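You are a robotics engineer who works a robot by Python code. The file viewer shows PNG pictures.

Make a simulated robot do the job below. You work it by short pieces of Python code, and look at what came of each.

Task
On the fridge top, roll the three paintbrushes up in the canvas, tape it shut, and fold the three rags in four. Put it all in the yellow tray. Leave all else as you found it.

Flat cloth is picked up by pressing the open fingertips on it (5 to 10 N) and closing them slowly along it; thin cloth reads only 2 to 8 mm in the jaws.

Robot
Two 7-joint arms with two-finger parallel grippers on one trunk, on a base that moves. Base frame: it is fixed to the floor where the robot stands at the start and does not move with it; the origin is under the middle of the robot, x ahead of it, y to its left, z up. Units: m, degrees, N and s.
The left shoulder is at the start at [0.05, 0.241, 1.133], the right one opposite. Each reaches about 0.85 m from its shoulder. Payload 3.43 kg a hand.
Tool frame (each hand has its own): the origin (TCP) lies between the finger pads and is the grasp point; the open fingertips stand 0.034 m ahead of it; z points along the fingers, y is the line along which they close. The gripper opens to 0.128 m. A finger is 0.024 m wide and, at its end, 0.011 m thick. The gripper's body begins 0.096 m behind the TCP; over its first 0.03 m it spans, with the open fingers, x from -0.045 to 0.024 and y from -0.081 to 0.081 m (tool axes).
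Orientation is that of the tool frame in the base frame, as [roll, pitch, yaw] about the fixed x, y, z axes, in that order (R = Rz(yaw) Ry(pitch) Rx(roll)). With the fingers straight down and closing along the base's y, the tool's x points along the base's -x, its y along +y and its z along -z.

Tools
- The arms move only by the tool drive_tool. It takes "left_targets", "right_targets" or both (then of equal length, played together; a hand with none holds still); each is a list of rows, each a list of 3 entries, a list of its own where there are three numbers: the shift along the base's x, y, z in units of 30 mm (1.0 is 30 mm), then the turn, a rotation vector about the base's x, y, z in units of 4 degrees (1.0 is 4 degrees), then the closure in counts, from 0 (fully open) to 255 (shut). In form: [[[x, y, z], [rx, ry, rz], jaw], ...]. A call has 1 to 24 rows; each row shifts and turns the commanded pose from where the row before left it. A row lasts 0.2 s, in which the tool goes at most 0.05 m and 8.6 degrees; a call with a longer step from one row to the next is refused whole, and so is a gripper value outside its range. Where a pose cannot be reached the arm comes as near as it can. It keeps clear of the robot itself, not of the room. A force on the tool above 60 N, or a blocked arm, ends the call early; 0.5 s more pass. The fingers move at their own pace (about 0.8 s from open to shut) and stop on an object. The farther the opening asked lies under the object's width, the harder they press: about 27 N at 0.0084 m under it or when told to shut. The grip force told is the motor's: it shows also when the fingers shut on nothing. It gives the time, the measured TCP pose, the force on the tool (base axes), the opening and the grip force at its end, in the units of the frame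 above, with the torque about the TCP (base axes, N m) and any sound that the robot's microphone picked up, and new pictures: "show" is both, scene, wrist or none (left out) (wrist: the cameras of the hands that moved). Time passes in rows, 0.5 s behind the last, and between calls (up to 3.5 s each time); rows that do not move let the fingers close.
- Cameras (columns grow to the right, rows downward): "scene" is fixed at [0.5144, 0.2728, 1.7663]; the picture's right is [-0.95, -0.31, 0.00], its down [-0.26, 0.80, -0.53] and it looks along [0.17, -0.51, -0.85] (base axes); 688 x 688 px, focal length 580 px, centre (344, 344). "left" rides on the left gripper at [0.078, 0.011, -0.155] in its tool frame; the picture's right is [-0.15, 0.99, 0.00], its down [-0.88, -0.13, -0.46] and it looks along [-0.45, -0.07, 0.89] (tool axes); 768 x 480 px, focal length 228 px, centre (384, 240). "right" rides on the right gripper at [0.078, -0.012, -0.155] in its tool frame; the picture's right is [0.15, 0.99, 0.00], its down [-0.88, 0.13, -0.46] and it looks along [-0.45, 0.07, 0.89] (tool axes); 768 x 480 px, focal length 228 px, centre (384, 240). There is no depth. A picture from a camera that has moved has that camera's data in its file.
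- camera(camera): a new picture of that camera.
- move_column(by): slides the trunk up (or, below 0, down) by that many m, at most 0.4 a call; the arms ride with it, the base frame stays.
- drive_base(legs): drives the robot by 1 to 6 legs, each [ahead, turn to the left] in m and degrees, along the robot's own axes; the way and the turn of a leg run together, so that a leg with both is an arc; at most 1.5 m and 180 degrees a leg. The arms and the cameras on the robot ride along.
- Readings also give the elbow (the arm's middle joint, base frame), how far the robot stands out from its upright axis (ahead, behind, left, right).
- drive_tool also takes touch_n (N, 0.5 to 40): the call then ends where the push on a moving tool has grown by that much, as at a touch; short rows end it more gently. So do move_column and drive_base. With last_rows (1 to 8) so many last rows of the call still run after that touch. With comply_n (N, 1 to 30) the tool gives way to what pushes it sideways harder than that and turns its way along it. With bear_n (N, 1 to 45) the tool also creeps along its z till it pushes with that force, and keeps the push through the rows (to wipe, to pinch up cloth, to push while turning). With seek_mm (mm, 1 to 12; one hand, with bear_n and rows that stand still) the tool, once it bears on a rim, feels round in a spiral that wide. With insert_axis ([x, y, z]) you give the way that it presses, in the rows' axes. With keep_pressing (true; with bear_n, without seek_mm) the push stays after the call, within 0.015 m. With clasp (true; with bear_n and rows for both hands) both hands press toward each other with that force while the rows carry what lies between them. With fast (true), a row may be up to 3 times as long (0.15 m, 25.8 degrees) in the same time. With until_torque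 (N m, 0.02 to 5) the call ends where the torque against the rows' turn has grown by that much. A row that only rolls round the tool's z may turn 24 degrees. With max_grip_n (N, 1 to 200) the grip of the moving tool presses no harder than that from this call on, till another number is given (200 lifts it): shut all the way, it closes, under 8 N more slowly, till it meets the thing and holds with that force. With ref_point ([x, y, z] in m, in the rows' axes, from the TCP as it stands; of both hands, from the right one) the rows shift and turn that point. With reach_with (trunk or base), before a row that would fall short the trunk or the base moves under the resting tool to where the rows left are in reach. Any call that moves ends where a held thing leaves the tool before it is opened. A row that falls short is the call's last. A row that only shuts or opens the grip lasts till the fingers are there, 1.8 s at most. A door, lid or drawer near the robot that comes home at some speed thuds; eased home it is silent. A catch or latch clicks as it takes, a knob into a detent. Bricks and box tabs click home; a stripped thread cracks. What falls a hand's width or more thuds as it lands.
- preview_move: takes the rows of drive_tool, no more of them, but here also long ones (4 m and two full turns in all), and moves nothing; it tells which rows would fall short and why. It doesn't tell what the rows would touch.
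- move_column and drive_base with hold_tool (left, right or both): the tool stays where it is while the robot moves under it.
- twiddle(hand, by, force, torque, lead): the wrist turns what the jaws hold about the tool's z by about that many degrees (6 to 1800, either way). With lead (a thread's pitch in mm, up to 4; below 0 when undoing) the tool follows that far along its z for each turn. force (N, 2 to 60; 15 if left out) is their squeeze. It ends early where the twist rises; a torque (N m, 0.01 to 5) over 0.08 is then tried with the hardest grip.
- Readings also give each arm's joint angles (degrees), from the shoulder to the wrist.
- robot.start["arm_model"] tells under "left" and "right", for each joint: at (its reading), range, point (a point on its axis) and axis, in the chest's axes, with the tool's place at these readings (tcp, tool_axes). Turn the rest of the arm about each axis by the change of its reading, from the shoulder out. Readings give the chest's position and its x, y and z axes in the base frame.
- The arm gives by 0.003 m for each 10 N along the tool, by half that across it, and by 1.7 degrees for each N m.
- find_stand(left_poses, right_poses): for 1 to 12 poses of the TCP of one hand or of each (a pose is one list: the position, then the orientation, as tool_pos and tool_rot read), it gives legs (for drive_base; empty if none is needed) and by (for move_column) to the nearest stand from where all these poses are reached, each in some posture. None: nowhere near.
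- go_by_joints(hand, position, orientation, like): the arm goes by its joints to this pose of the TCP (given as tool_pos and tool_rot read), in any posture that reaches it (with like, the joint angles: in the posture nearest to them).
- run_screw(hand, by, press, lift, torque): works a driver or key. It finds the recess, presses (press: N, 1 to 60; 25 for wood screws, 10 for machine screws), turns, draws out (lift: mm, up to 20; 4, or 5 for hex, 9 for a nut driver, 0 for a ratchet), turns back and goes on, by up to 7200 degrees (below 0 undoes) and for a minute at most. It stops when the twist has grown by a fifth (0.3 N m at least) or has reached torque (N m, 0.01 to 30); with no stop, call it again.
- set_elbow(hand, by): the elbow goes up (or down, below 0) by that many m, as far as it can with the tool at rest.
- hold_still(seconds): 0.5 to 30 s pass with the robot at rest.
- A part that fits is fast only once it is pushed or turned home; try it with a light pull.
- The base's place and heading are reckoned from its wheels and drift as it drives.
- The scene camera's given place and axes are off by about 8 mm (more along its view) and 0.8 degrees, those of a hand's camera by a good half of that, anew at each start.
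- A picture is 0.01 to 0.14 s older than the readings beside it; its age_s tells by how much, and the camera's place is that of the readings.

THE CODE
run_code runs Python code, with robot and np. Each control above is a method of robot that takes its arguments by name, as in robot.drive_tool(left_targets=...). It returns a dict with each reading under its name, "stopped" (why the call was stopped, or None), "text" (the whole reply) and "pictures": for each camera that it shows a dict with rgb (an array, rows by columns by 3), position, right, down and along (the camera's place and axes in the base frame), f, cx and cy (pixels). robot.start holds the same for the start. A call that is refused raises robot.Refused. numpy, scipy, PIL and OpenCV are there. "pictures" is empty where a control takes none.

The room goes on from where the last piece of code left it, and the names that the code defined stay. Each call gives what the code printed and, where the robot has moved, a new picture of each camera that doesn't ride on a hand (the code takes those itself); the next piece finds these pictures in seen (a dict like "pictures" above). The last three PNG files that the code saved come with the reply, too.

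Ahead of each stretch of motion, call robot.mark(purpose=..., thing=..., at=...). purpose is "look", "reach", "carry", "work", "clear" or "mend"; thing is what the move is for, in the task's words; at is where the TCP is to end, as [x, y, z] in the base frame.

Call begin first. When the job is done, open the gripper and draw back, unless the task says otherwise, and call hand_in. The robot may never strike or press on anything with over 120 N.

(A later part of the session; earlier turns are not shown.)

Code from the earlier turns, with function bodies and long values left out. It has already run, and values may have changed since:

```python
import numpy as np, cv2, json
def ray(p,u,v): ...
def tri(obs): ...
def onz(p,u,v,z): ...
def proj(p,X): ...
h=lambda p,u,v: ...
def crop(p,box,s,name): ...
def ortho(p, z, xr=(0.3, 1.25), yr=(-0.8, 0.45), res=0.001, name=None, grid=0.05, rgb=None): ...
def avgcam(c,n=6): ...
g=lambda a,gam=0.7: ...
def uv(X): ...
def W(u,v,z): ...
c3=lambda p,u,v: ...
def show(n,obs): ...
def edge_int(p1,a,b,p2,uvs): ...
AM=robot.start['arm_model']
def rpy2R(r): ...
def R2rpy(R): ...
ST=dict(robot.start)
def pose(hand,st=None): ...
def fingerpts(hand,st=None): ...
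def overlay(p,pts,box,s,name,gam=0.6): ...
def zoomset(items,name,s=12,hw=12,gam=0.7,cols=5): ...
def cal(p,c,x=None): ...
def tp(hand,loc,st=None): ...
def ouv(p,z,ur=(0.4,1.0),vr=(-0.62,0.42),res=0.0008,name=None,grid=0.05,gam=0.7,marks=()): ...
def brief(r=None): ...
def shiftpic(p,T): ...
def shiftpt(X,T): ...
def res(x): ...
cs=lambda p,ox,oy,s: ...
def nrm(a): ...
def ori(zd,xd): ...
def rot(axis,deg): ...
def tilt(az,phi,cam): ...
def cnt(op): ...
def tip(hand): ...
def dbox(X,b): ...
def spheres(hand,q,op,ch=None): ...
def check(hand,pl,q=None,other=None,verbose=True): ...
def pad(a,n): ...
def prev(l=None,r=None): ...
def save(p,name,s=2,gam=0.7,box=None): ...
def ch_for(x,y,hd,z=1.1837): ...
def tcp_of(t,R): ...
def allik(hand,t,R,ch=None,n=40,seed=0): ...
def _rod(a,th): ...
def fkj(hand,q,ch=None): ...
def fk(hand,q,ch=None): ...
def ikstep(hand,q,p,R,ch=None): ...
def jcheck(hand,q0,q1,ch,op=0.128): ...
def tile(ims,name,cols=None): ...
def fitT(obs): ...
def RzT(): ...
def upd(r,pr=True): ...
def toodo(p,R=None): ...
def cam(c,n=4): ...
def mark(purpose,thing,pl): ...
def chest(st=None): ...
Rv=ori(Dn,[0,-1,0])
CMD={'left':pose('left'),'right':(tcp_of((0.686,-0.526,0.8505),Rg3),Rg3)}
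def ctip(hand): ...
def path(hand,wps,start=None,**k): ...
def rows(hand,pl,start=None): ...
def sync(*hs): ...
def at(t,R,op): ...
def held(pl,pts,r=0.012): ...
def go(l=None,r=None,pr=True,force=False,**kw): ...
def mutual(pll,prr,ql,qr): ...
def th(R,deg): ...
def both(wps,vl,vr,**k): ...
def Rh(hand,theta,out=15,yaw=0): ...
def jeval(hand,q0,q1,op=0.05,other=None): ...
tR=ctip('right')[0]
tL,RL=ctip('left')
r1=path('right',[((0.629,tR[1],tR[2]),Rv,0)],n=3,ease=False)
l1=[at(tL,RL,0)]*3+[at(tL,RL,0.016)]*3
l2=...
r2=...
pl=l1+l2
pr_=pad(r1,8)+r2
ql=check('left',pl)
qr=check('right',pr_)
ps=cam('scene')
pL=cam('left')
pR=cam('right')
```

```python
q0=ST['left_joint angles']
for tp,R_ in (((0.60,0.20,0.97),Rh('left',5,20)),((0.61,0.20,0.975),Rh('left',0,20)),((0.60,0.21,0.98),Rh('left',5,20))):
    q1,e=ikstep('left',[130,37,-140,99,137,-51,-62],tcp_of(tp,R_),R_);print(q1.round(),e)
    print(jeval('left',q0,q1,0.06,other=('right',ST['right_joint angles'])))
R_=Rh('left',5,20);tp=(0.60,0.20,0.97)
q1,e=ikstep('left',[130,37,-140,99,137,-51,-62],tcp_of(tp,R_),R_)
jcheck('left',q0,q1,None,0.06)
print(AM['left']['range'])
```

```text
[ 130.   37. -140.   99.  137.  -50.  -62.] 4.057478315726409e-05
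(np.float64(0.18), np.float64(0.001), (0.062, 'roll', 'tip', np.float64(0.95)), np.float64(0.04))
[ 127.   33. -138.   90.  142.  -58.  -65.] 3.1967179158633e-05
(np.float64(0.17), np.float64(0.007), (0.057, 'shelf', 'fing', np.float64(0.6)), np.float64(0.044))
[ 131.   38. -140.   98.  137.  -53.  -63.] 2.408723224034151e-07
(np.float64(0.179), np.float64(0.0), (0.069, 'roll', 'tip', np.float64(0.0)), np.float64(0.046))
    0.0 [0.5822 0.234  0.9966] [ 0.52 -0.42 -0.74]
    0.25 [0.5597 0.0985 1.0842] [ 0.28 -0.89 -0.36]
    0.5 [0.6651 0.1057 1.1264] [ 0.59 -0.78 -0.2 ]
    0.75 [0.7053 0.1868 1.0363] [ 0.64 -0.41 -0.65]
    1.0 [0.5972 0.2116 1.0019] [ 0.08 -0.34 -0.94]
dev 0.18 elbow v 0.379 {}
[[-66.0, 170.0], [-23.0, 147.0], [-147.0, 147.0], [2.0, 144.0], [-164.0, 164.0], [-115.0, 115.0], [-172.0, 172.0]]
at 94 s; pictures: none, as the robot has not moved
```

```python
rng=np.random.default_rng(0)
out=[]
for tp,R_ in (((0.60,0.20,0.97),Rh('left',5,20)),((0.60,0.24,0.97),Rh('left',5,20)),((0.59,0.22,0.97),Rh('left',10,25)),((0.60,0.22,0.97),Rh('left',0,25))):
    seenq=[]
    for k in range(14):
        like=np.array([130,37,-140,99,137,-51,-62])+rng.normal(0,1,7)*[30,20,30,5,20,10,20]
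        q1,e=ikstep('left',np.clip(like,np.array(AM['left']['range'])[:,0],np.array(AM['left']['range'])[:,1]),tcp_of(tp,R_),R_)
        if e>1e-3 or q1[5]>0 or any(np.abs(q1-x).max()<6 for x in seenq): continue
        seenq.append(q1)
        j=jeval('left',q0,q1,0.06,other=('right',ST['right_joint angles']))
        print(tp,q1.round().astype(int).tolist(),[float(j[0]),float(j[1])],j[2][:3],float(j[3]),uv(fk('left',q1)[2][3]).round(2))
```

```text
(0.6, 0.2, 0.97) [122, 43, -127, 99, 125, -57, -54] [0.189, 0.0] (0.051, 'shelf', 'tip') 0.058 [0.35 0.47 1.3 ]
(0.6, 0.2, 0.97) [134, 32, -147, 99, 145, -47, -67] [0.178, 0.006] (0.059, 'roll', 'tip') 0.029 [0.35 0.43 1.36]
(0.6, 0.24, 0.97) [121, 48, -126, 98, 124, -61, -59] [0.201, 0.0] (0.038, 'shelf', 'tip') 0.07 [0.33 0.5  1.29]
(0.6, 0.24, 0.97) [134, 38, -147, 98, 142, -51, -70] [0.186, 0.007] (0.063, 'roll', 'tip') 0.048 [0.33 0.46 1.34]
(0.6, 0.24, 0.97) [128, 44, -136, 98, 131, -56, -64] [0.194, 0.001] (0.061, 'shelf', 'tip') 0.062 [0.33 0.48 1.31]
(0.59, 0.22, 0.97) [135, 44, -146, 105, 138, -43, -69] [0.185, 0.001] (0.064, 'roll', 'tip') 0.052 [0.32 0.48 1.33]
(0.59, 0.22, 0.97) [78, 57, -69, 105, 98, -78, -49] [0.247, 0.0] (0.012, 'shelf', 'tip') 0.086 [0.32 0.52 1.15]
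(0.59, 0.22, 0.97) [115, 56, -117, 105, 116, -57, -55] [0.201, 0.0] (0.052, 'shelf', 'tip') 0.078 [0.31 0.52 1.25]
(0.59, 0.22, 0.97) [96, 58, -92, 105, 106, -68, -51] [0.224, 0.0] (0.027, 'shelf', 'tip') 0.085 [0.32 0.53 1.2 ]
(0.59, 0.22, 0.97) [105, 58, -104, 105, 110, -63, -52] [0.212, 0.0] (0.038, 'shelf', 'tip') 0.083 [0.32 0.52 1.23]
(0.59, 0.22, 0.97) [126, 51, -133, 105, 126, -50, -61] [0.189, 0.0] (0.068, 'roll', 'tip') 0.067 [0.31 0.5  1.3 ]
(0.6, 0.22, 0.97) [127, 40, -140, 92, 145, -57, -71] [0.177, 0.016] (0.053, 'roll', 'tip') 0.058 [0.35 0.46 1.32]
(0.6, 0.22, 0.97) [130, 36, -146, 92, 151, -55, -76] [0.174, 0.021] (0.048, 'roll', 'tip') 0.049 [0.35 0.45 1.34]
(0.6, 0.22, 0.97) [116, 47, -121, 92, 130, -65, -62] [0.195, 0.006] (0.028, 'shelf', 'tip') 0.073 [0.35 0.49 1.27]
(0.6, 0.22, 0.97) [122, 44, -131, 92, 137, -61, -66] [0.184, 0.011] (0.046, 'shelf', 'tip') 0.065 [0.35 0.48 1.3 ]
(0.6, 0.22, 0.97) [108, 49, -110, 92, 123, -69, -58] [0.209, 0.004] (0.012, 'shelf', 'tip') 0.079 [0.35 0.5  1.25]
at 94 s; pictures: none, as the robot has not moved
```

```python
R_=Rh('left',10,25);tp=(0.59,0.22,0.97)
q1,e=ikstep('left',[126,51,-133,105,126,-50,-61],tcp_of(tp,R_),R_)
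p_,Ro_=toodo(tcp_of(tp,R_),R_)
robot.mark(purpose='reach',thing='canvas with the paintbrushes',at=[float(x) for x in p_])
r=upd(robot.go_by_joints(hand='left',position=[float(x) for x in p_],orientation=[float(x) for x in R2rpy(Ro_)],like=[float(x) for x in q1]))
sync('left')
```

```text
left tip [0.5904 0.2199 0.9699] z [ 0.15 -0.42 -0.89] x [ 0.07  0.91 -0.42] open 0.0597 g 0.0 F [ 0.5 -0.1  2.3] elb [0.32 0.51 1.28] q [122, 53, -127, 105, 122, -53, -59]
right tip [6.316e-01 4.000e-04 9.341e-01] z [-0.06  0.26 -0.96] x [-0.01 -0.97 -0.26] open 0.0745 g 0.0 F [-0.3  0.1  1.3] elb [ 0.47 -0.32  1.21] q [95, 26, -96, 82, 106, -76, -32]
t 100.0 chest [ 0.1193 -0.0015  1.1834]
  > stops so far: 1
at 100 s; pictures: scene
```

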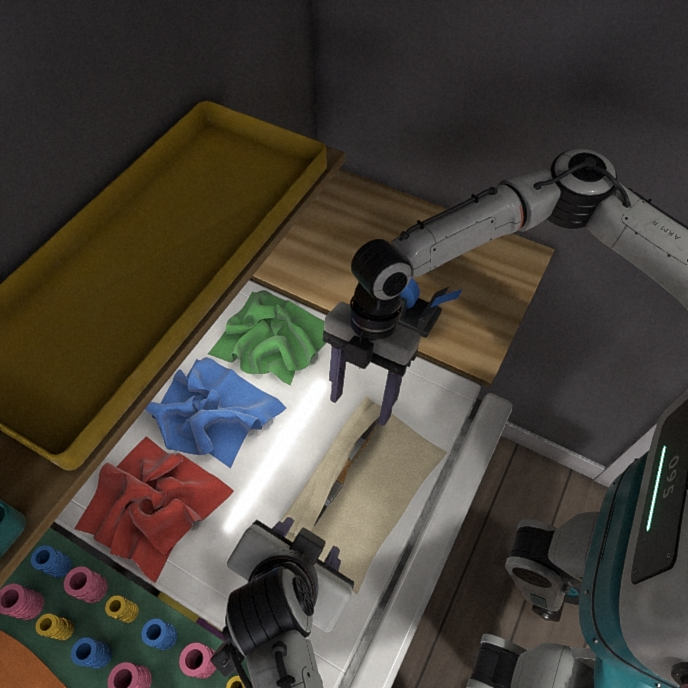

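```python
Ra=Rh('right',0,10)
r1=path('right',[((0.632,0.047,0.888),Ra,0.064),((0.632,0.055,0.8548),Ra,0.064)],vmax=0.025)
qr=check('right',r1);mutual([(*CMD['left'],0.06)],r1,[np.array(ST['left_joint angles'],float)],qr)
def zt(t): return 0.8548+0.035*np.sin(np.radians(t))
r2=path('right',[((0.628-0.008*t/74,0.055,zt(t)),Rh('right',t,10),0) for t in(15,30,45,60,74)],start=((0.628,0.055,0.8548),Ra,0),wmax=6.5)
qr2=check('right',r2,qr[-1])
mark('reach','canvas with the paintbrushes',r1)
go(r=r1)
pR=cam('right');save(pR,'c.png',4,box=(280,100,500,300))
```

```text
right 7 rows err 0.0001 q_end [90, 13, -101, 75, 97, -70, -26] elb [ 0.49 -0.25  1.18] wrist [0.63 0.01 1.12]
   near: {'roll': (0.019, 'fing', 6)}
   mutual (0.157, 'fing', 'body', 5)
right 14 rows err 0.0001 q_end [83, 4, -131, 114, 0, -100, 42] elb [ 0.49 -0.21  1.13] wrist [0.36 0.01 0.96]
   near: {'fridge': (0.007, 'body', 13), 'roll': (0.02, 'fing', 0)}
left tip [0.5903 0.2198 0.9702] z [ 0.15 -0.42 -0.89] x [ 0.08  0.91 -0.42] open 0.0597 g 0.1 F [ 0.2 -0.8  2. ] elb [0.31 0.51 1.28] q [122, 53, -127, 105, 122, -53, -58]
right tip [0.6316 0.0552 0.8545] z [-0.    0.18 -0.98] x [ 0.   -0.98 -0.18] open 0.0646 g 0.2 F [ 0.3 -0.8  1.3] elb [ 0.49 -0.25  1.18] q [90, 13, -102, 75, 98, -70, -26]
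t 101.9 chest [ 0.1192 -0.0016  1.1819]
  > right joints allow a turn about the tool's z of: [200.0, -140.0]
  > stops so far: 1
at 102 s; pictures: scene, c.png
```

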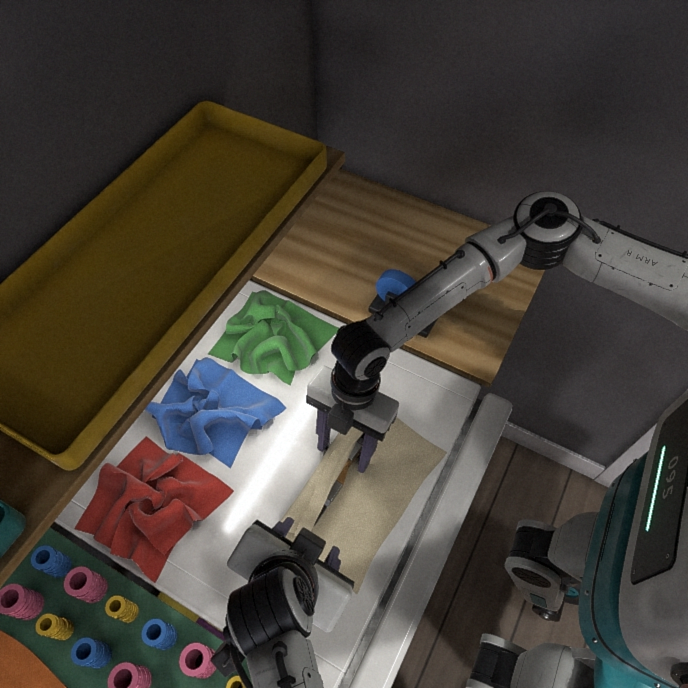

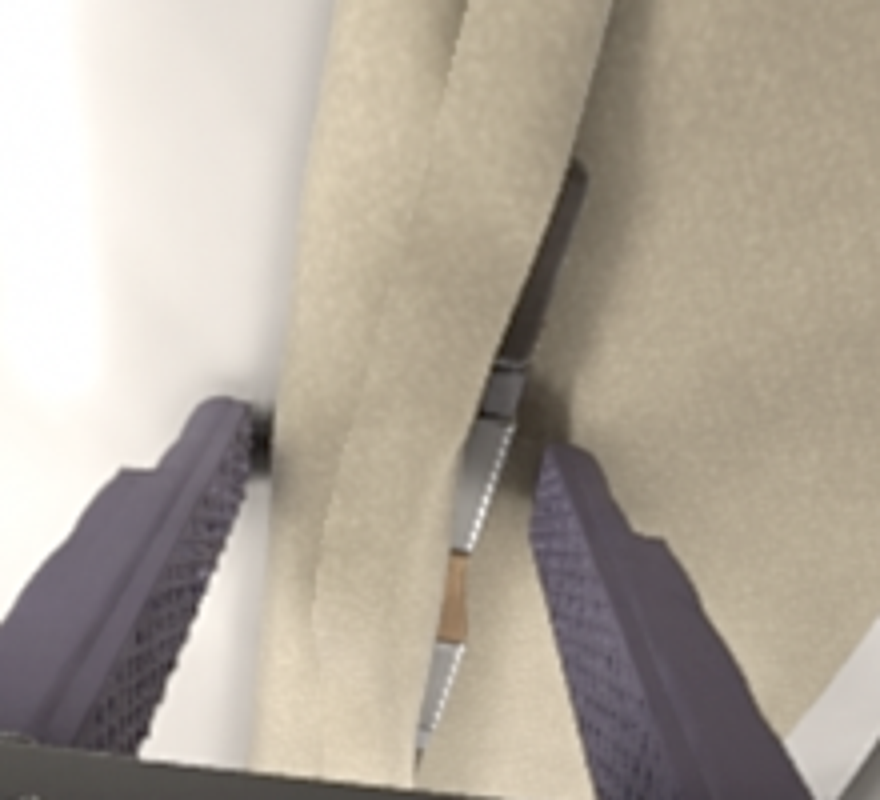

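```python
r1=[at((0.631,0.055,0.8548),Ra,0),at((0.630,0.055,0.8548),Ra,0),at((0.629,0.055,0.8548),Ra,0)]+[at((0.629,0.055,0.8548),Ra,0)]*2
go(r=r1,max_grip_n=12)
pR=cam('right');save(pR,'c.png',4,box=(280,100,500,300))
pL=cam('left');save(pL,'b.png',4,box=(280,100,500,300))
```

```text
left tip [0.5903 0.22   0.9699] z [ 0.15 -0.42 -0.89] x [ 0.08  0.91 -0.42] open 0.0597 g 0.1 F [ 0.1 -0.7  2.1] elb [0.31 0.51 1.28] q [122, 53, -127, 105, 122, -53, -58]
right tip [0.6286 0.0555 0.8543] z [-0.    0.18 -0.98] x [ 0.   -0.98 -0.18] open 0.0406 g 0.0 F [ 0.3 -1.   1.2] elb [ 0.49 -0.25  1.18] q [90, 13, -102, 76, 97, -69, -26]
t 103.4 chest [ 0.1193 -0.0015  1.1819]
  > right joints allow a turn about the tool's z of: [200.0, -140.0]
  > stops so far: 1
at 104 s; pictures: scene, c.png, b.png
```

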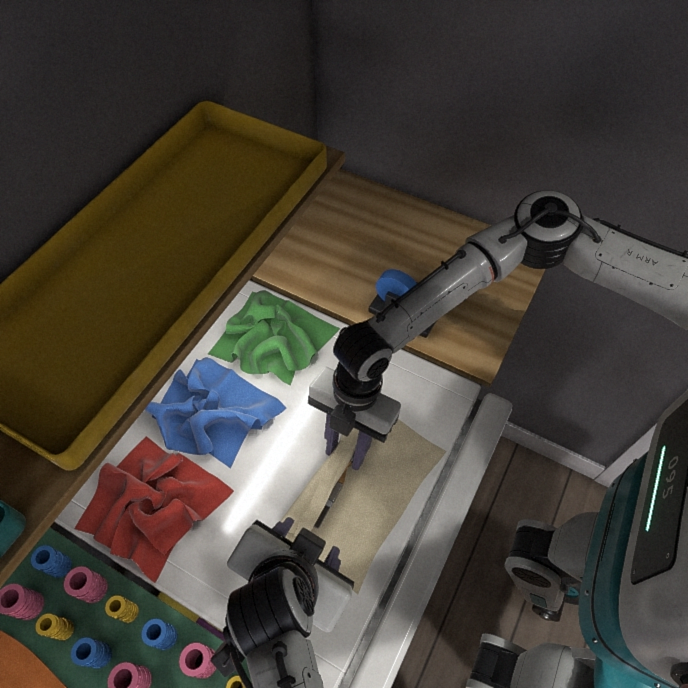

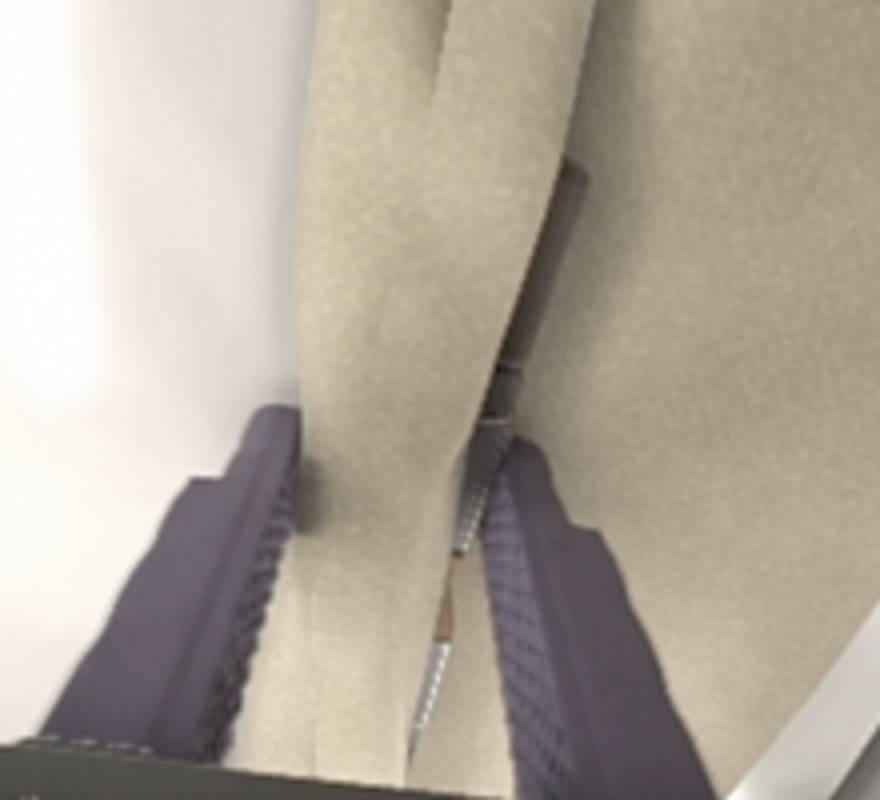

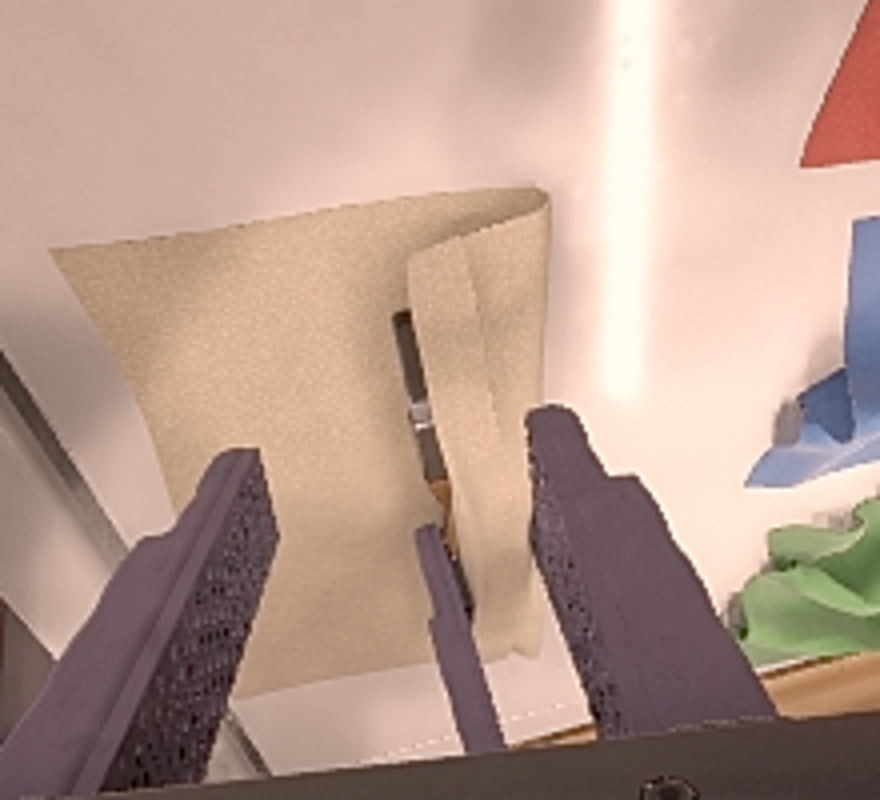

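```python
r=upd(robot.hold_still(seconds=0.5))
pR=cam('right');save(pR,'c.png',4,box=(280,100,500,300))
```

```text
left tip [0.5903 0.22   0.9699] z [ 0.15 -0.42 -0.89] x [ 0.08  0.91 -0.42] open 0.0597 g 0.1 F [ 0.2 -0.7  2.1] elb [0.31 0.51 1.28] q [122, 53, -127, 105, 122, -53, -58]
right tip [0.6287 0.0555 0.8543] z [-0.    0.18 -0.98] x [ 0.   -0.98 -0.18] open 0.0376 g 10.1 F [-0.7 -0.3  0.9] elb [ 0.49 -0.25  1.18] q [90, 13, -102, 76, 97, -69, -26]
t 107.8 chest [ 0.1193 -0.0015  1.1819]
  > stops so far: 1
at 108 s; pictures: scene, c.png
```

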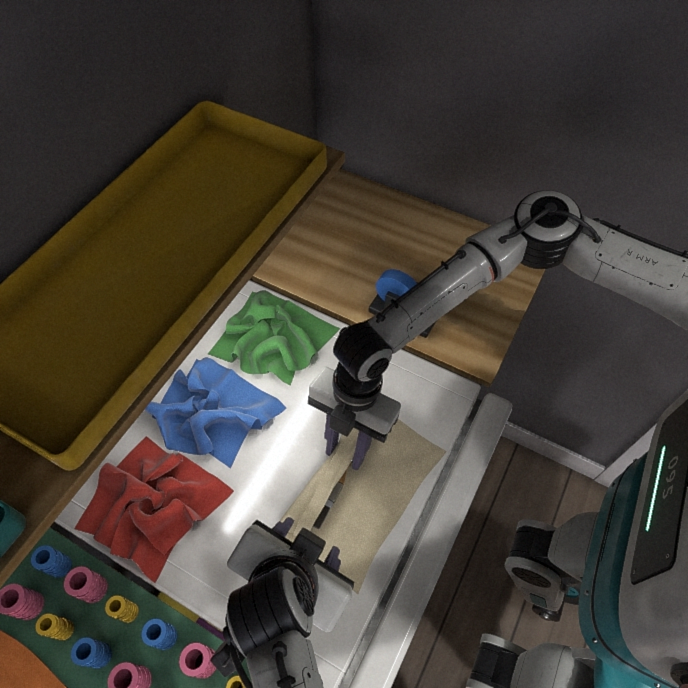

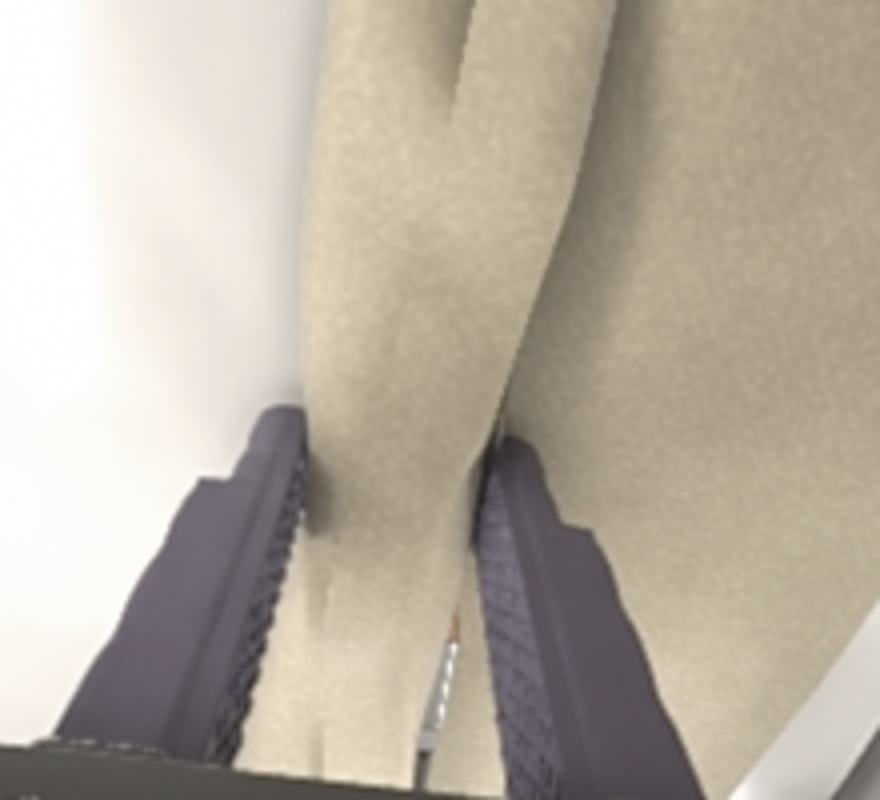

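```python
def zt(t): return 0.8548+0.035*np.sin(np.radians(t))
r2=path('right',[((0.629-0.007*t/74,0.055,zt(t)),Rh('right',t,10),0) for t in(15,30,45,60,74)],wmax=5.5)
l2=path('left',[((0.612,0.145,0.955),Rh('left',-10,15),0.064)],n=len(r2))
qr=check('right',r2);ql=check('left',l2);mutual(l2,r2,ql,qr)
mark('work','canvas with the paintbrushes',r2)
go(l=l2,r=r2)
ps=cam('scene');pL=cam('left');pR=cam('right')
save(pR,'c.png',3,box=(230,60,560,320));save(pL,'b.png',3,box=(230,60,560,320));save(ps,'a.png',4,box=(265,380,480,590))
```

```text
right 16 rows err 0.0 q_end [84, 4, -131, 114, 0, -100, 42] elb [ 0.49 -0.21  1.13] wrist [0.37 0.01 0.96]
   near: {'fridge': (0.007, 'body', 15), 'roll': (0.019, 'fing', 15)}
left 16 rows err 0.0002 q_end [113, 23, -123, 75, 136, -73, -55] elb [0.42 0.39 1.28] wrist [0.66 0.21 1.21]
   near: {}
   mutual (0.112, 'fing', 'body', 12)
left tip [0.6114 0.145  0.9547] z [-0.17 -0.26 -0.95] x [-0.05  0.97 -0.26] open 0.0627 g 0.0 F [-0.5  1.1  0.9] elb [0.42 0.39 1.28] q [111, 24, -120, 76, 133, -74, -54]
right tip [0.6214 0.0554 0.8872] z [ 0.94  0.18 -0.28] x [ 0.17 -0.98 -0.05] open 0.0374 g 10.5 F [-2.1 -2.2  3.8] elb [ 0.49 -0.2   1.14] q [85, 3, -132, 114, 2, -99, 44]
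t 111.5 chest [ 0.1193 -0.0015  1.1834]
  > left joints allow a turn about the tool's z of: [120.0, -240.0]
  > right joints allow a turn about the tool's z of: [200.0, -240.0]
  > stops so far: 1
at 112 s; pictures: scene, c.png, b.png, a.png
```

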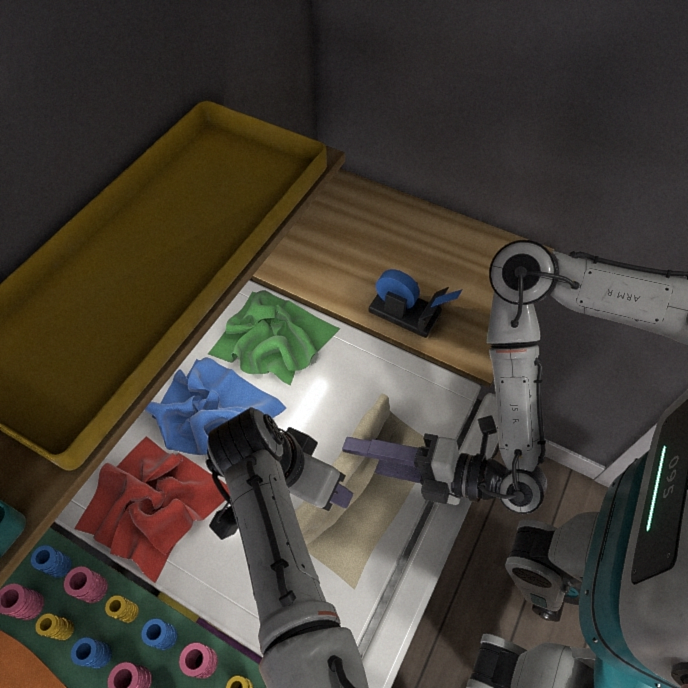

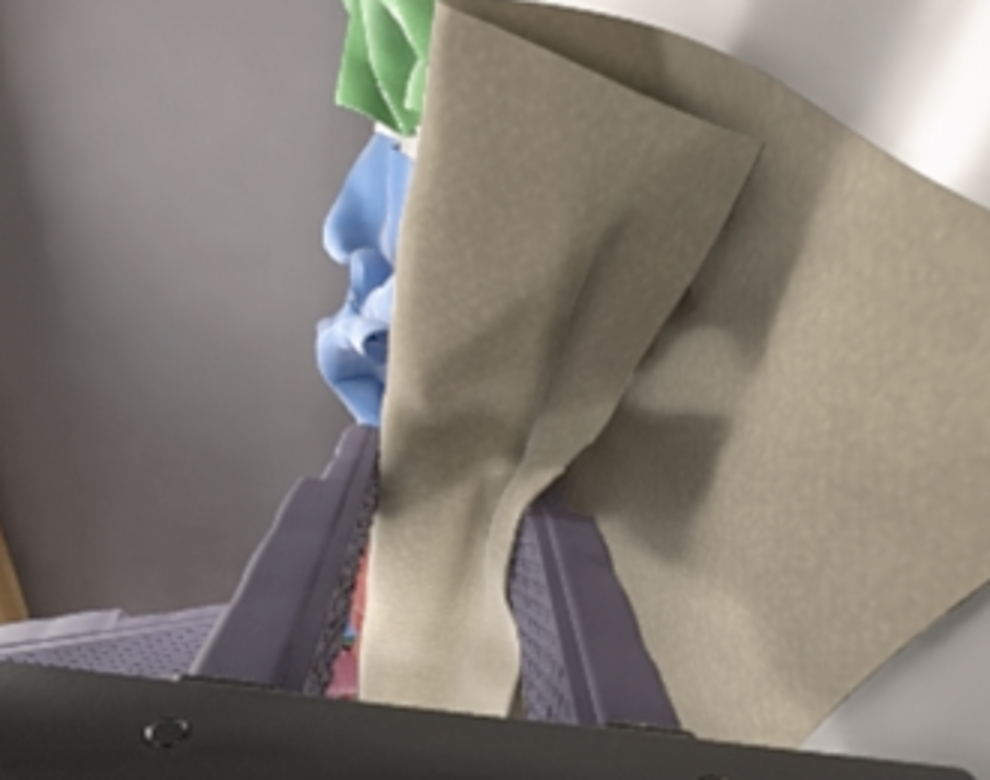

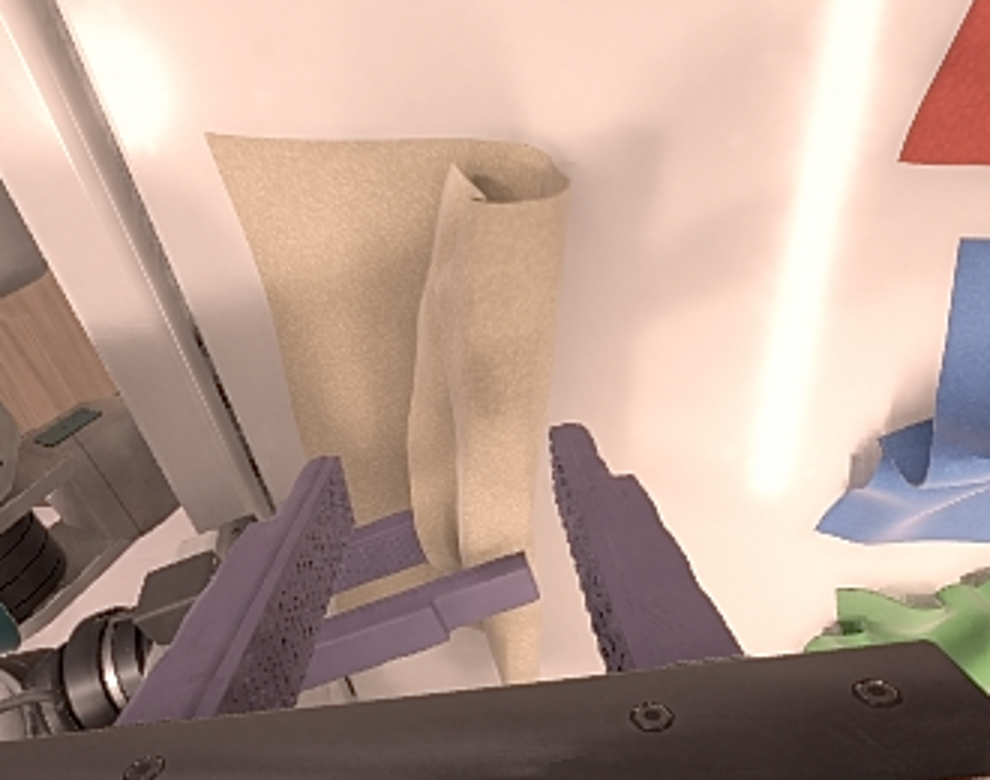

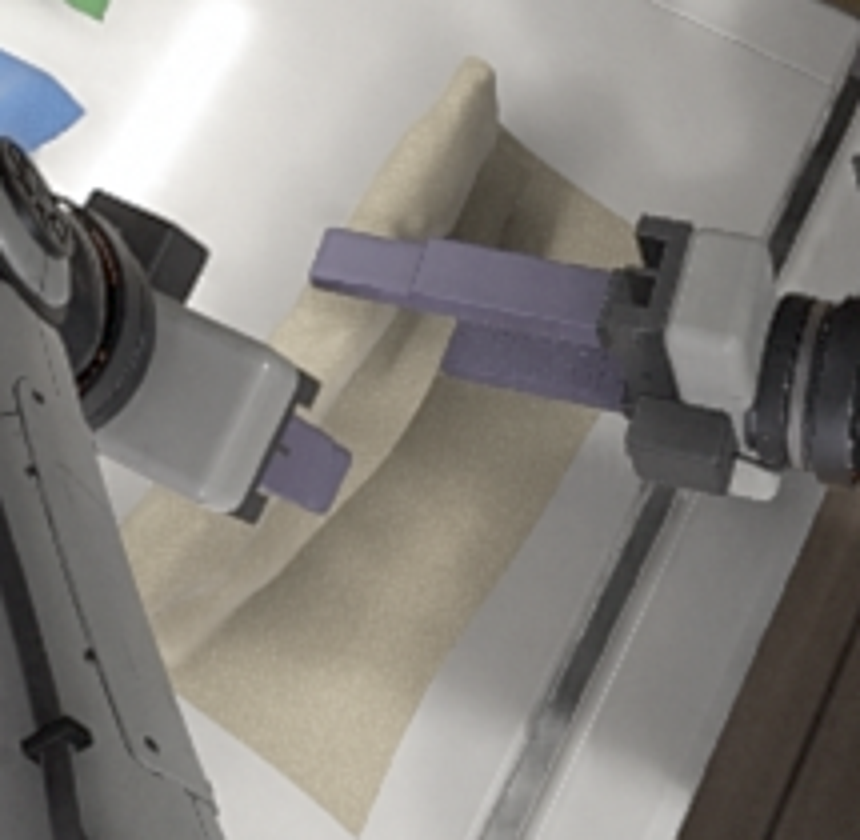

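```python
def px3(a,b): return a/3+230,b/3+60
for nm,pts in (('far',[(568,185),(557,300),(548,420),(535,540)]),('neartop',[(478,200),(462,300),(452,400),(460,480),(462,560)]),('hem',[(455,165),(425,290),(408,430),(415,510)])):
    for z in (0.87,0.885,0.90): print(nm,z,[uv(onz(pL,*px3(a,b),z))[:2].round(3).tolist() for a,b in pts])
ouv(pL,0.895,(0.5,0.68),(-0.05,0.26),0.0003,'b.png',grid=0.02)
ouv(ps,0.895,(0.5,0.68),(-0.08,0.26),0.0003,'a.png',grid=0.02)
save(pR,'c.png',1.5)
print(uv(pL['position']),uv(pR['position']))
```

```text
far 0.87 [[0.647, 0.199], [0.641, 0.16], [0.635, 0.108], [0.624, 0.039]]
far 0.885 [[0.647, 0.203], [0.642, 0.166], [0.636, 0.118], [0.626, 0.053]]
far 0.9 [[0.648, 0.207], [0.643, 0.173], [0.637, 0.127], [0.628, 0.066]]
neartop 0.87 [[0.616, 0.197], [0.606, 0.163], [0.595, 0.12], [0.592, 0.077], [0.586, 0.025]]
neartop 0.885 [[0.619, 0.202], [0.609, 0.169], [0.599, 0.129], [0.596, 0.089], [0.59, 0.04]]
neartop 0.9 [[0.621, 0.206], [0.612, 0.176], [0.602, 0.138], [0.6, 0.1], [0.594, 0.055]]
hem 0.87 [[0.61, 0.209], [0.592, 0.168], [0.573, 0.106], [0.567, 0.06]]
hem 0.885 [[0.613, 0.212], [0.596, 0.174], [0.578, 0.116], [0.573, 0.072]]
hem 0.9 [[0.616, 0.216], [0.6, 0.18], [0.583, 0.126], [0.578, 0.085]]
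[0.6552 0.2691 1.1173] [ 0.459  -0.0514  0.9442]
at 112 s; pictures: b.png, a.png, c.png
```

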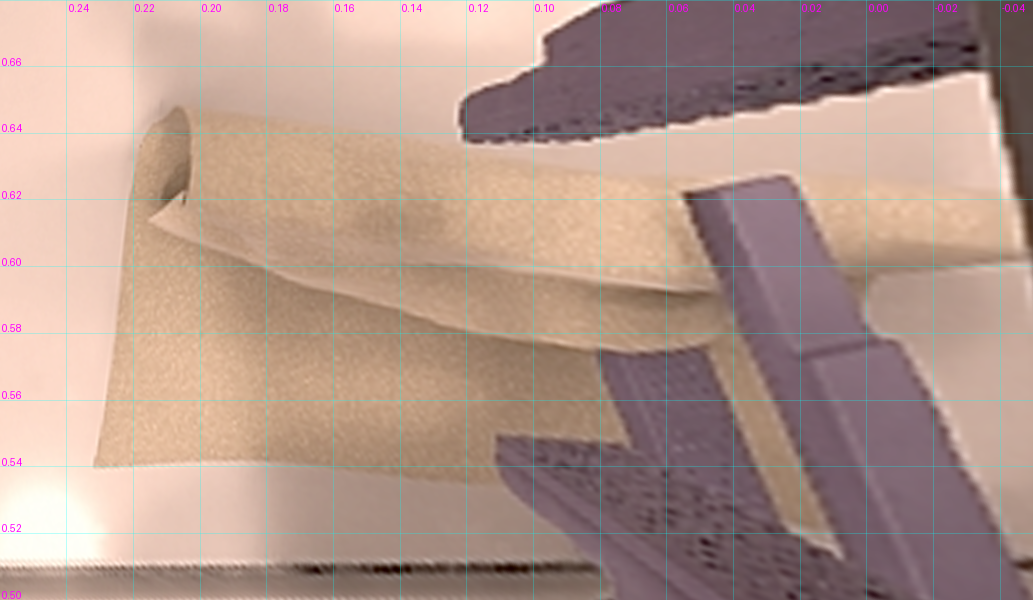

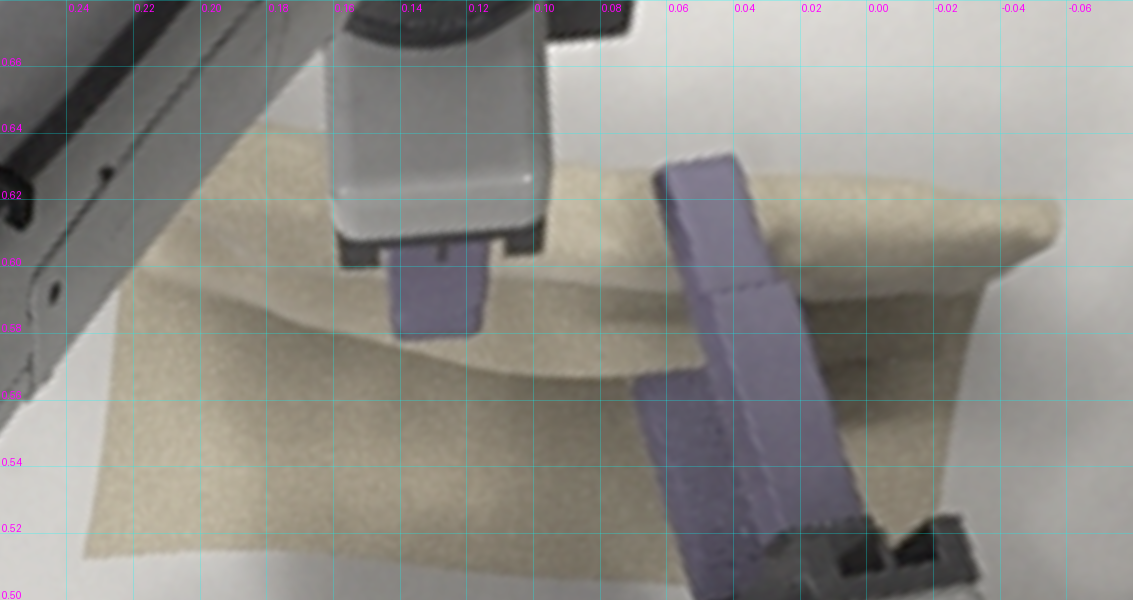

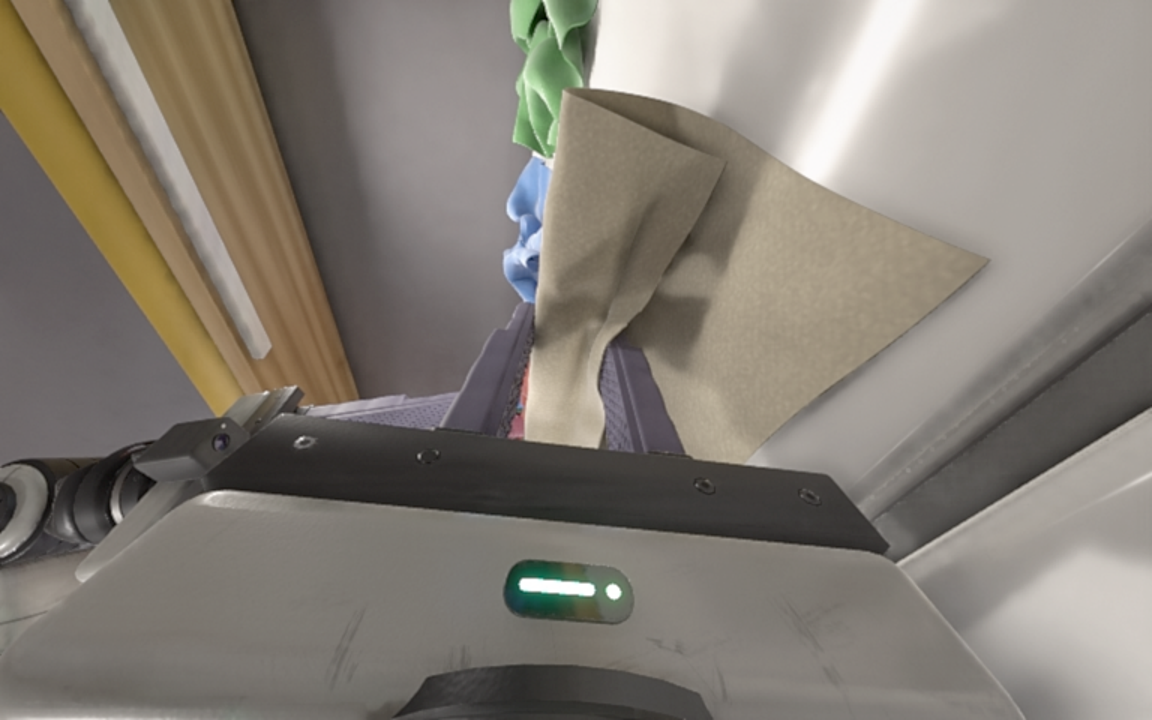

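```python
Rb=Rh('left',-14,15)
l1=path('left',[((0.622,0.120,0.920),Rb,0.056),((0.610,0.107,0.871),Rb,0.056)],vmax=0.022)
ql=check('left',l1);mutual(l1,[(*CMD['right'],0.04)],ql,[np.array(ST['right_joint angles'],float)])
mark('reach','canvas with the paintbrushes',l1)
go(l=l1)
pL=cam('left');pR=cam('right')
save(pR,'c.png',3,box=(230,60,560,320));save(pL,'b.png',3,box=(230,60,560,320))
```

```text
left 7 rows err 0.0001 q_end [100, 16, -121, 67, 133, -70, -55] elb [0.45 0.35 1.23] wrist [0.67 0.18 1.12]
   near: {'roll': (0.023, 'fing', 6)}
   mutual (0.054, 'fing', 'fing', 6)
left tip [0.6089 0.1067 0.8707] z [-0.23 -0.26 -0.94] x [-0.07  0.96 -0.26] open 0.0556 g 0.0 F [ 0.6 -0.2  1.1] elb [0.45 0.35 1.23] q [100, 16, -121, 68, 132, -70, -54]
right tip [0.6215 0.0554 0.8874] z [ 0.94  0.18 -0.28] x [ 0.17 -0.98 -0.05] open 0.0374 g 10.5 F [-1.3 -1.8  3.5] elb [ 0.49 -0.2   1.14] q [85, 3, -132, 114, 2, -99, 44]
t 114.2 chest [ 0.1193 -0.0015  1.1838]
  > left joints allow a turn about the tool's z of: [120.0, -240.0]
  > stops so far: 1
at 114 s; pictures: scene, c.png, b.png
```

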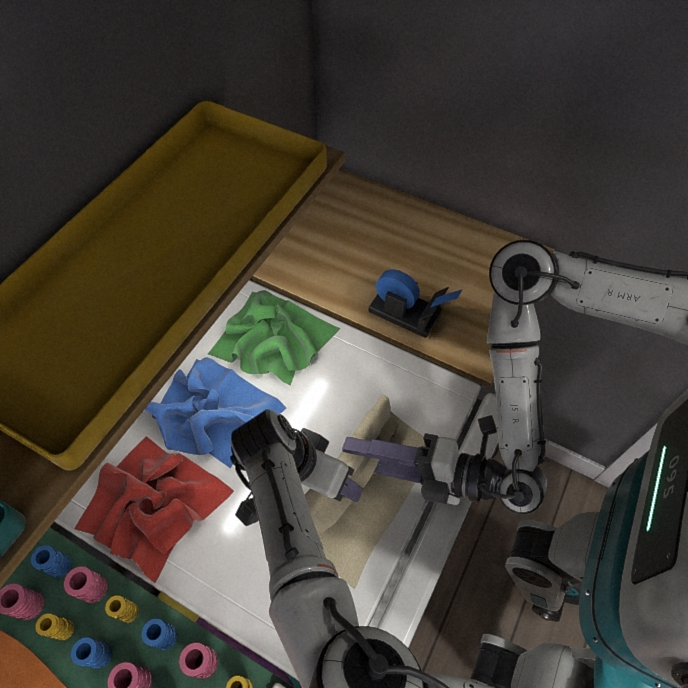

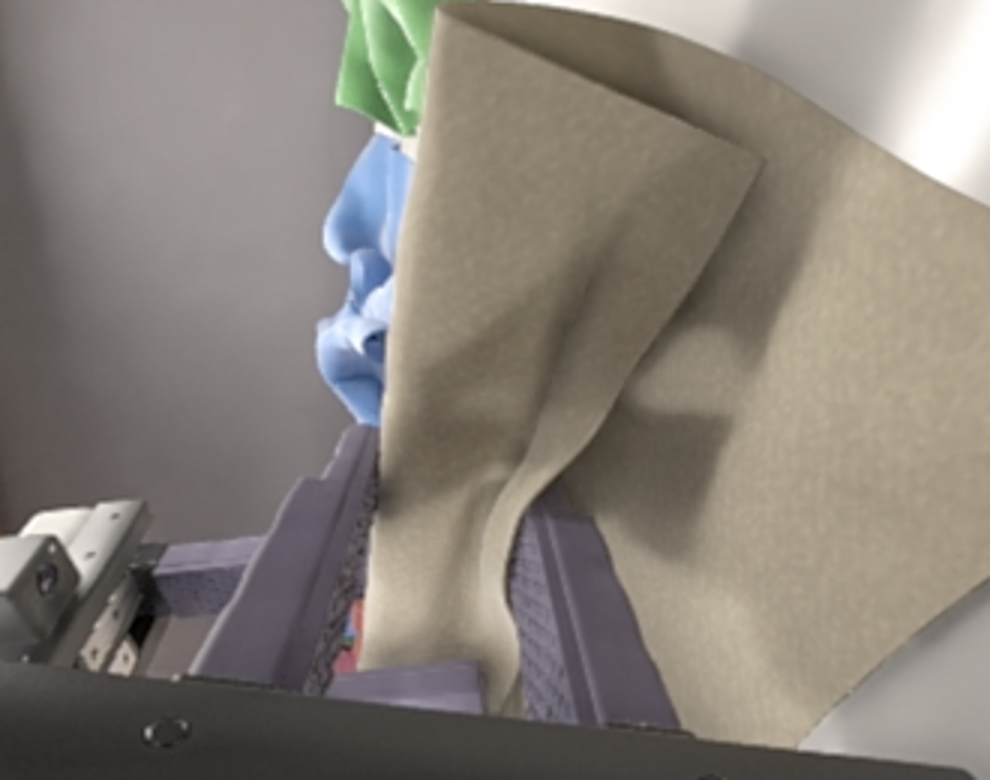

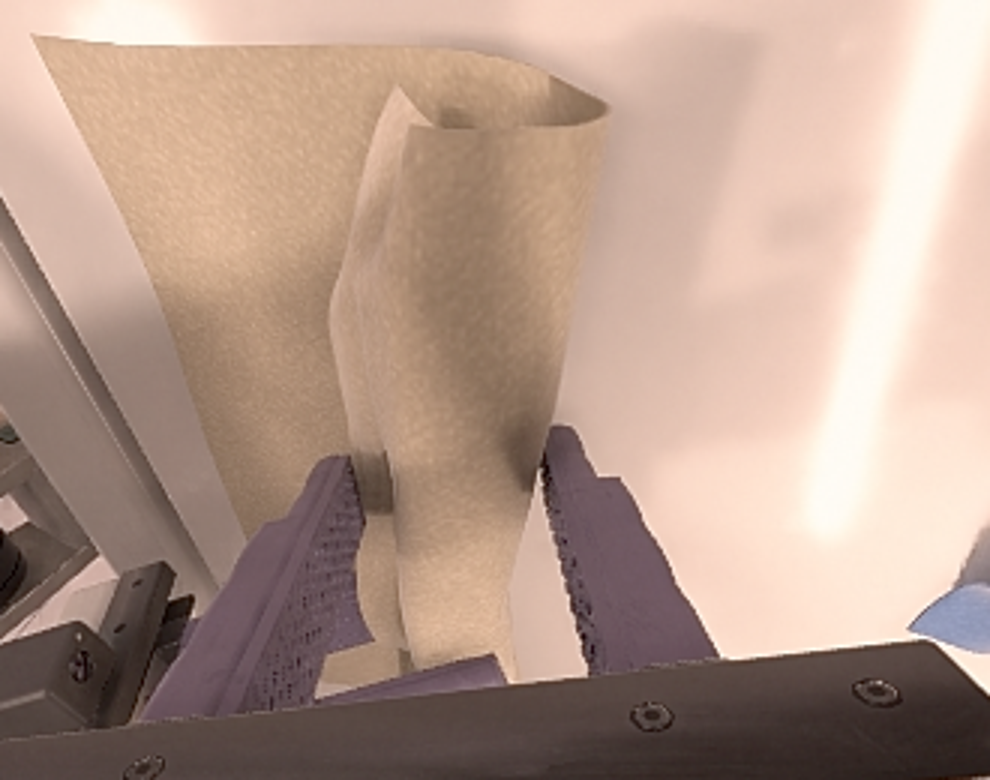

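```python
tl=(0.6125,0.106,0.868)
l1=[at(tl,Rb,0.046),at(tl,Rb,0)]
go(l=l1,max_grip_n=12)
pL=cam('left');pR=cam('right')
save(pR,'c.png',3,box=(230,60,560,320));save(pL,'b.png',3,box=(230,60,560,320))
```

```text
left tip [0.6116 0.1065 0.8679] z [-0.23 -0.26 -0.94] x [-0.06  0.97 -0.25] open 0.0255 g 11.4 F [-0.1  1.7  0.5] elb [0.45 0.35 1.22] q [99, 16, -120, 66, 132, -70, -55]
right tip [0.6222 0.0551 0.8872] z [ 0.94  0.17 -0.28] x [ 0.17 -0.98 -0.05] open 0.0367 g 10.6 F [-2.9 -4.2  2.5] elb [ 0.49 -0.2   1.14] q [85, 2, -132, 114, 2, -99, 44]
t 120.8 chest [ 0.1195 -0.0015  1.1837]
  > left joints allow a turn about the tool's z of: [120.0, -240.0]
  > stops so far: 1
at 121 s; pictures: scene, c.png, b.png
```

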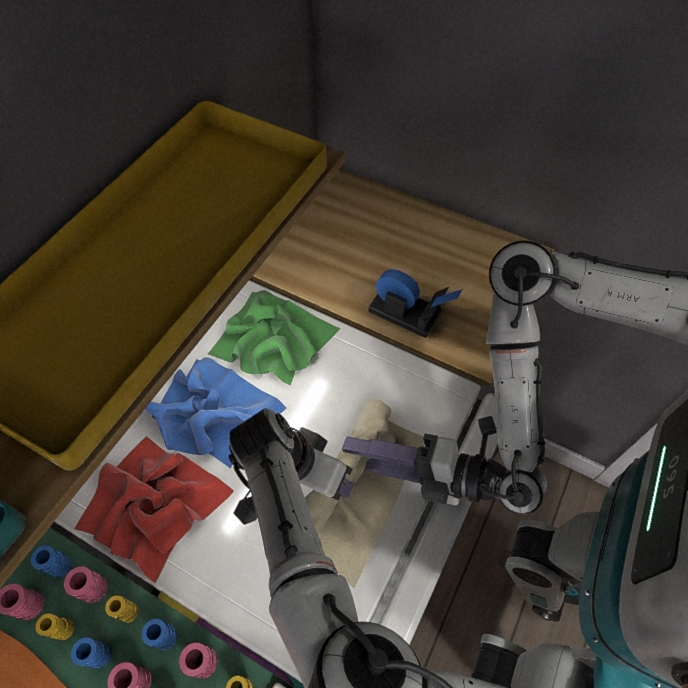

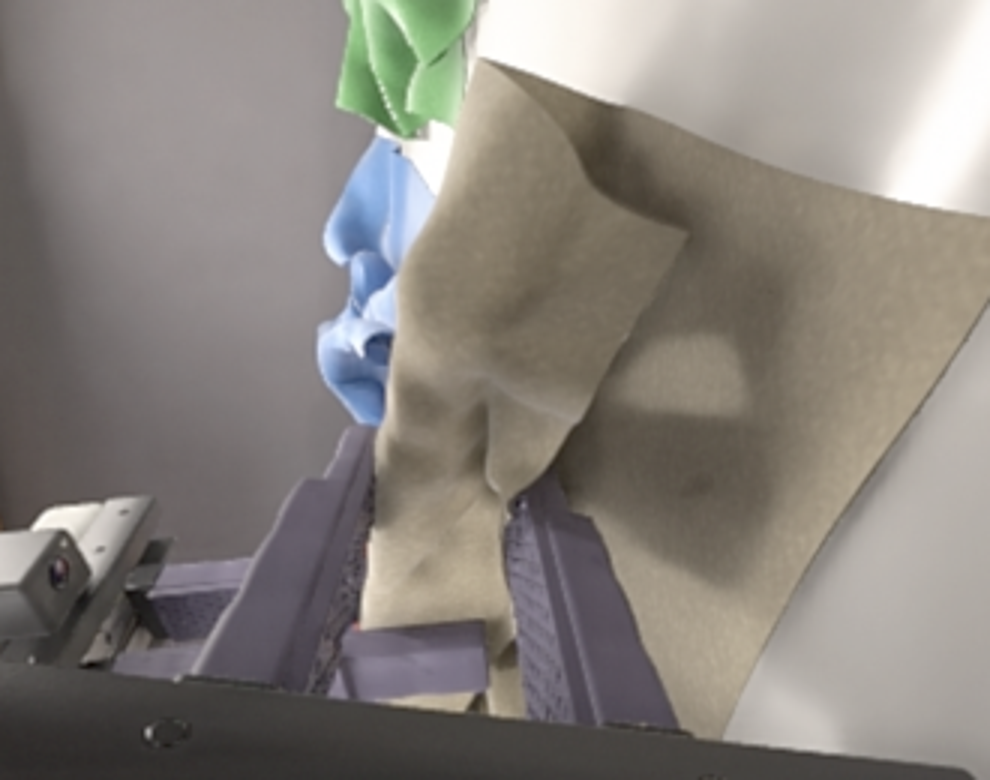

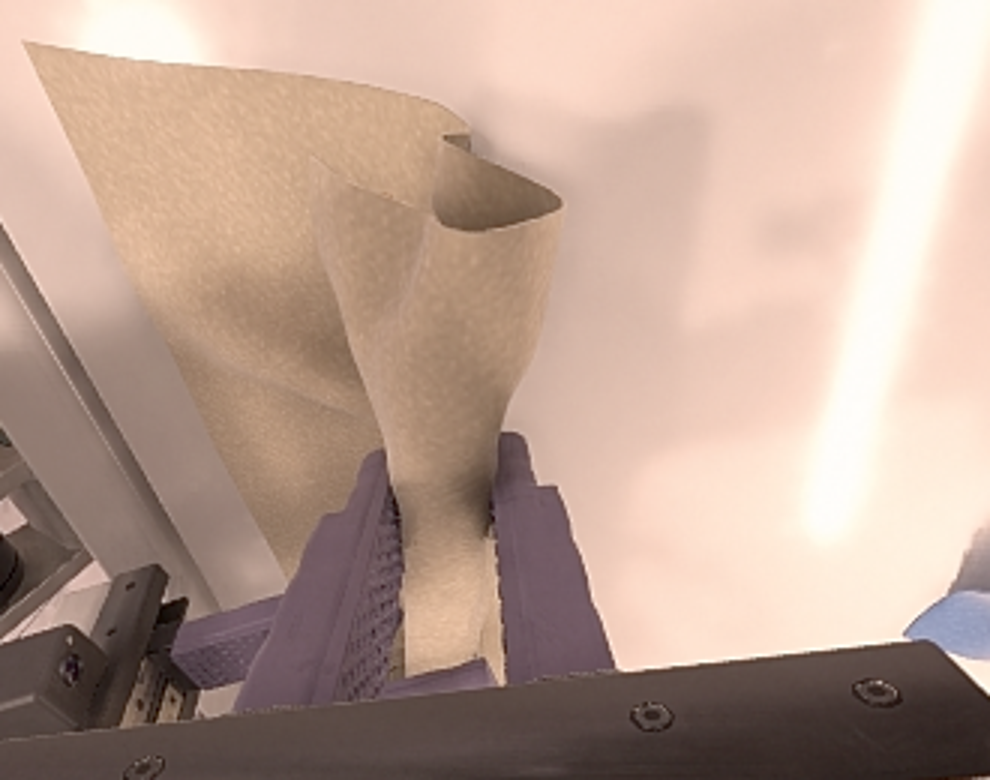

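```python
ps=cam('scene');pL=cam('left');pR=cam('right')
save(pR,'c.png',1.6);save(pL,'b.png',1.6);save(ps,'a.png',5,box=(280,385,460,595))
```

```text
at 125 s; pictures: c.png, b.png, a.png
```

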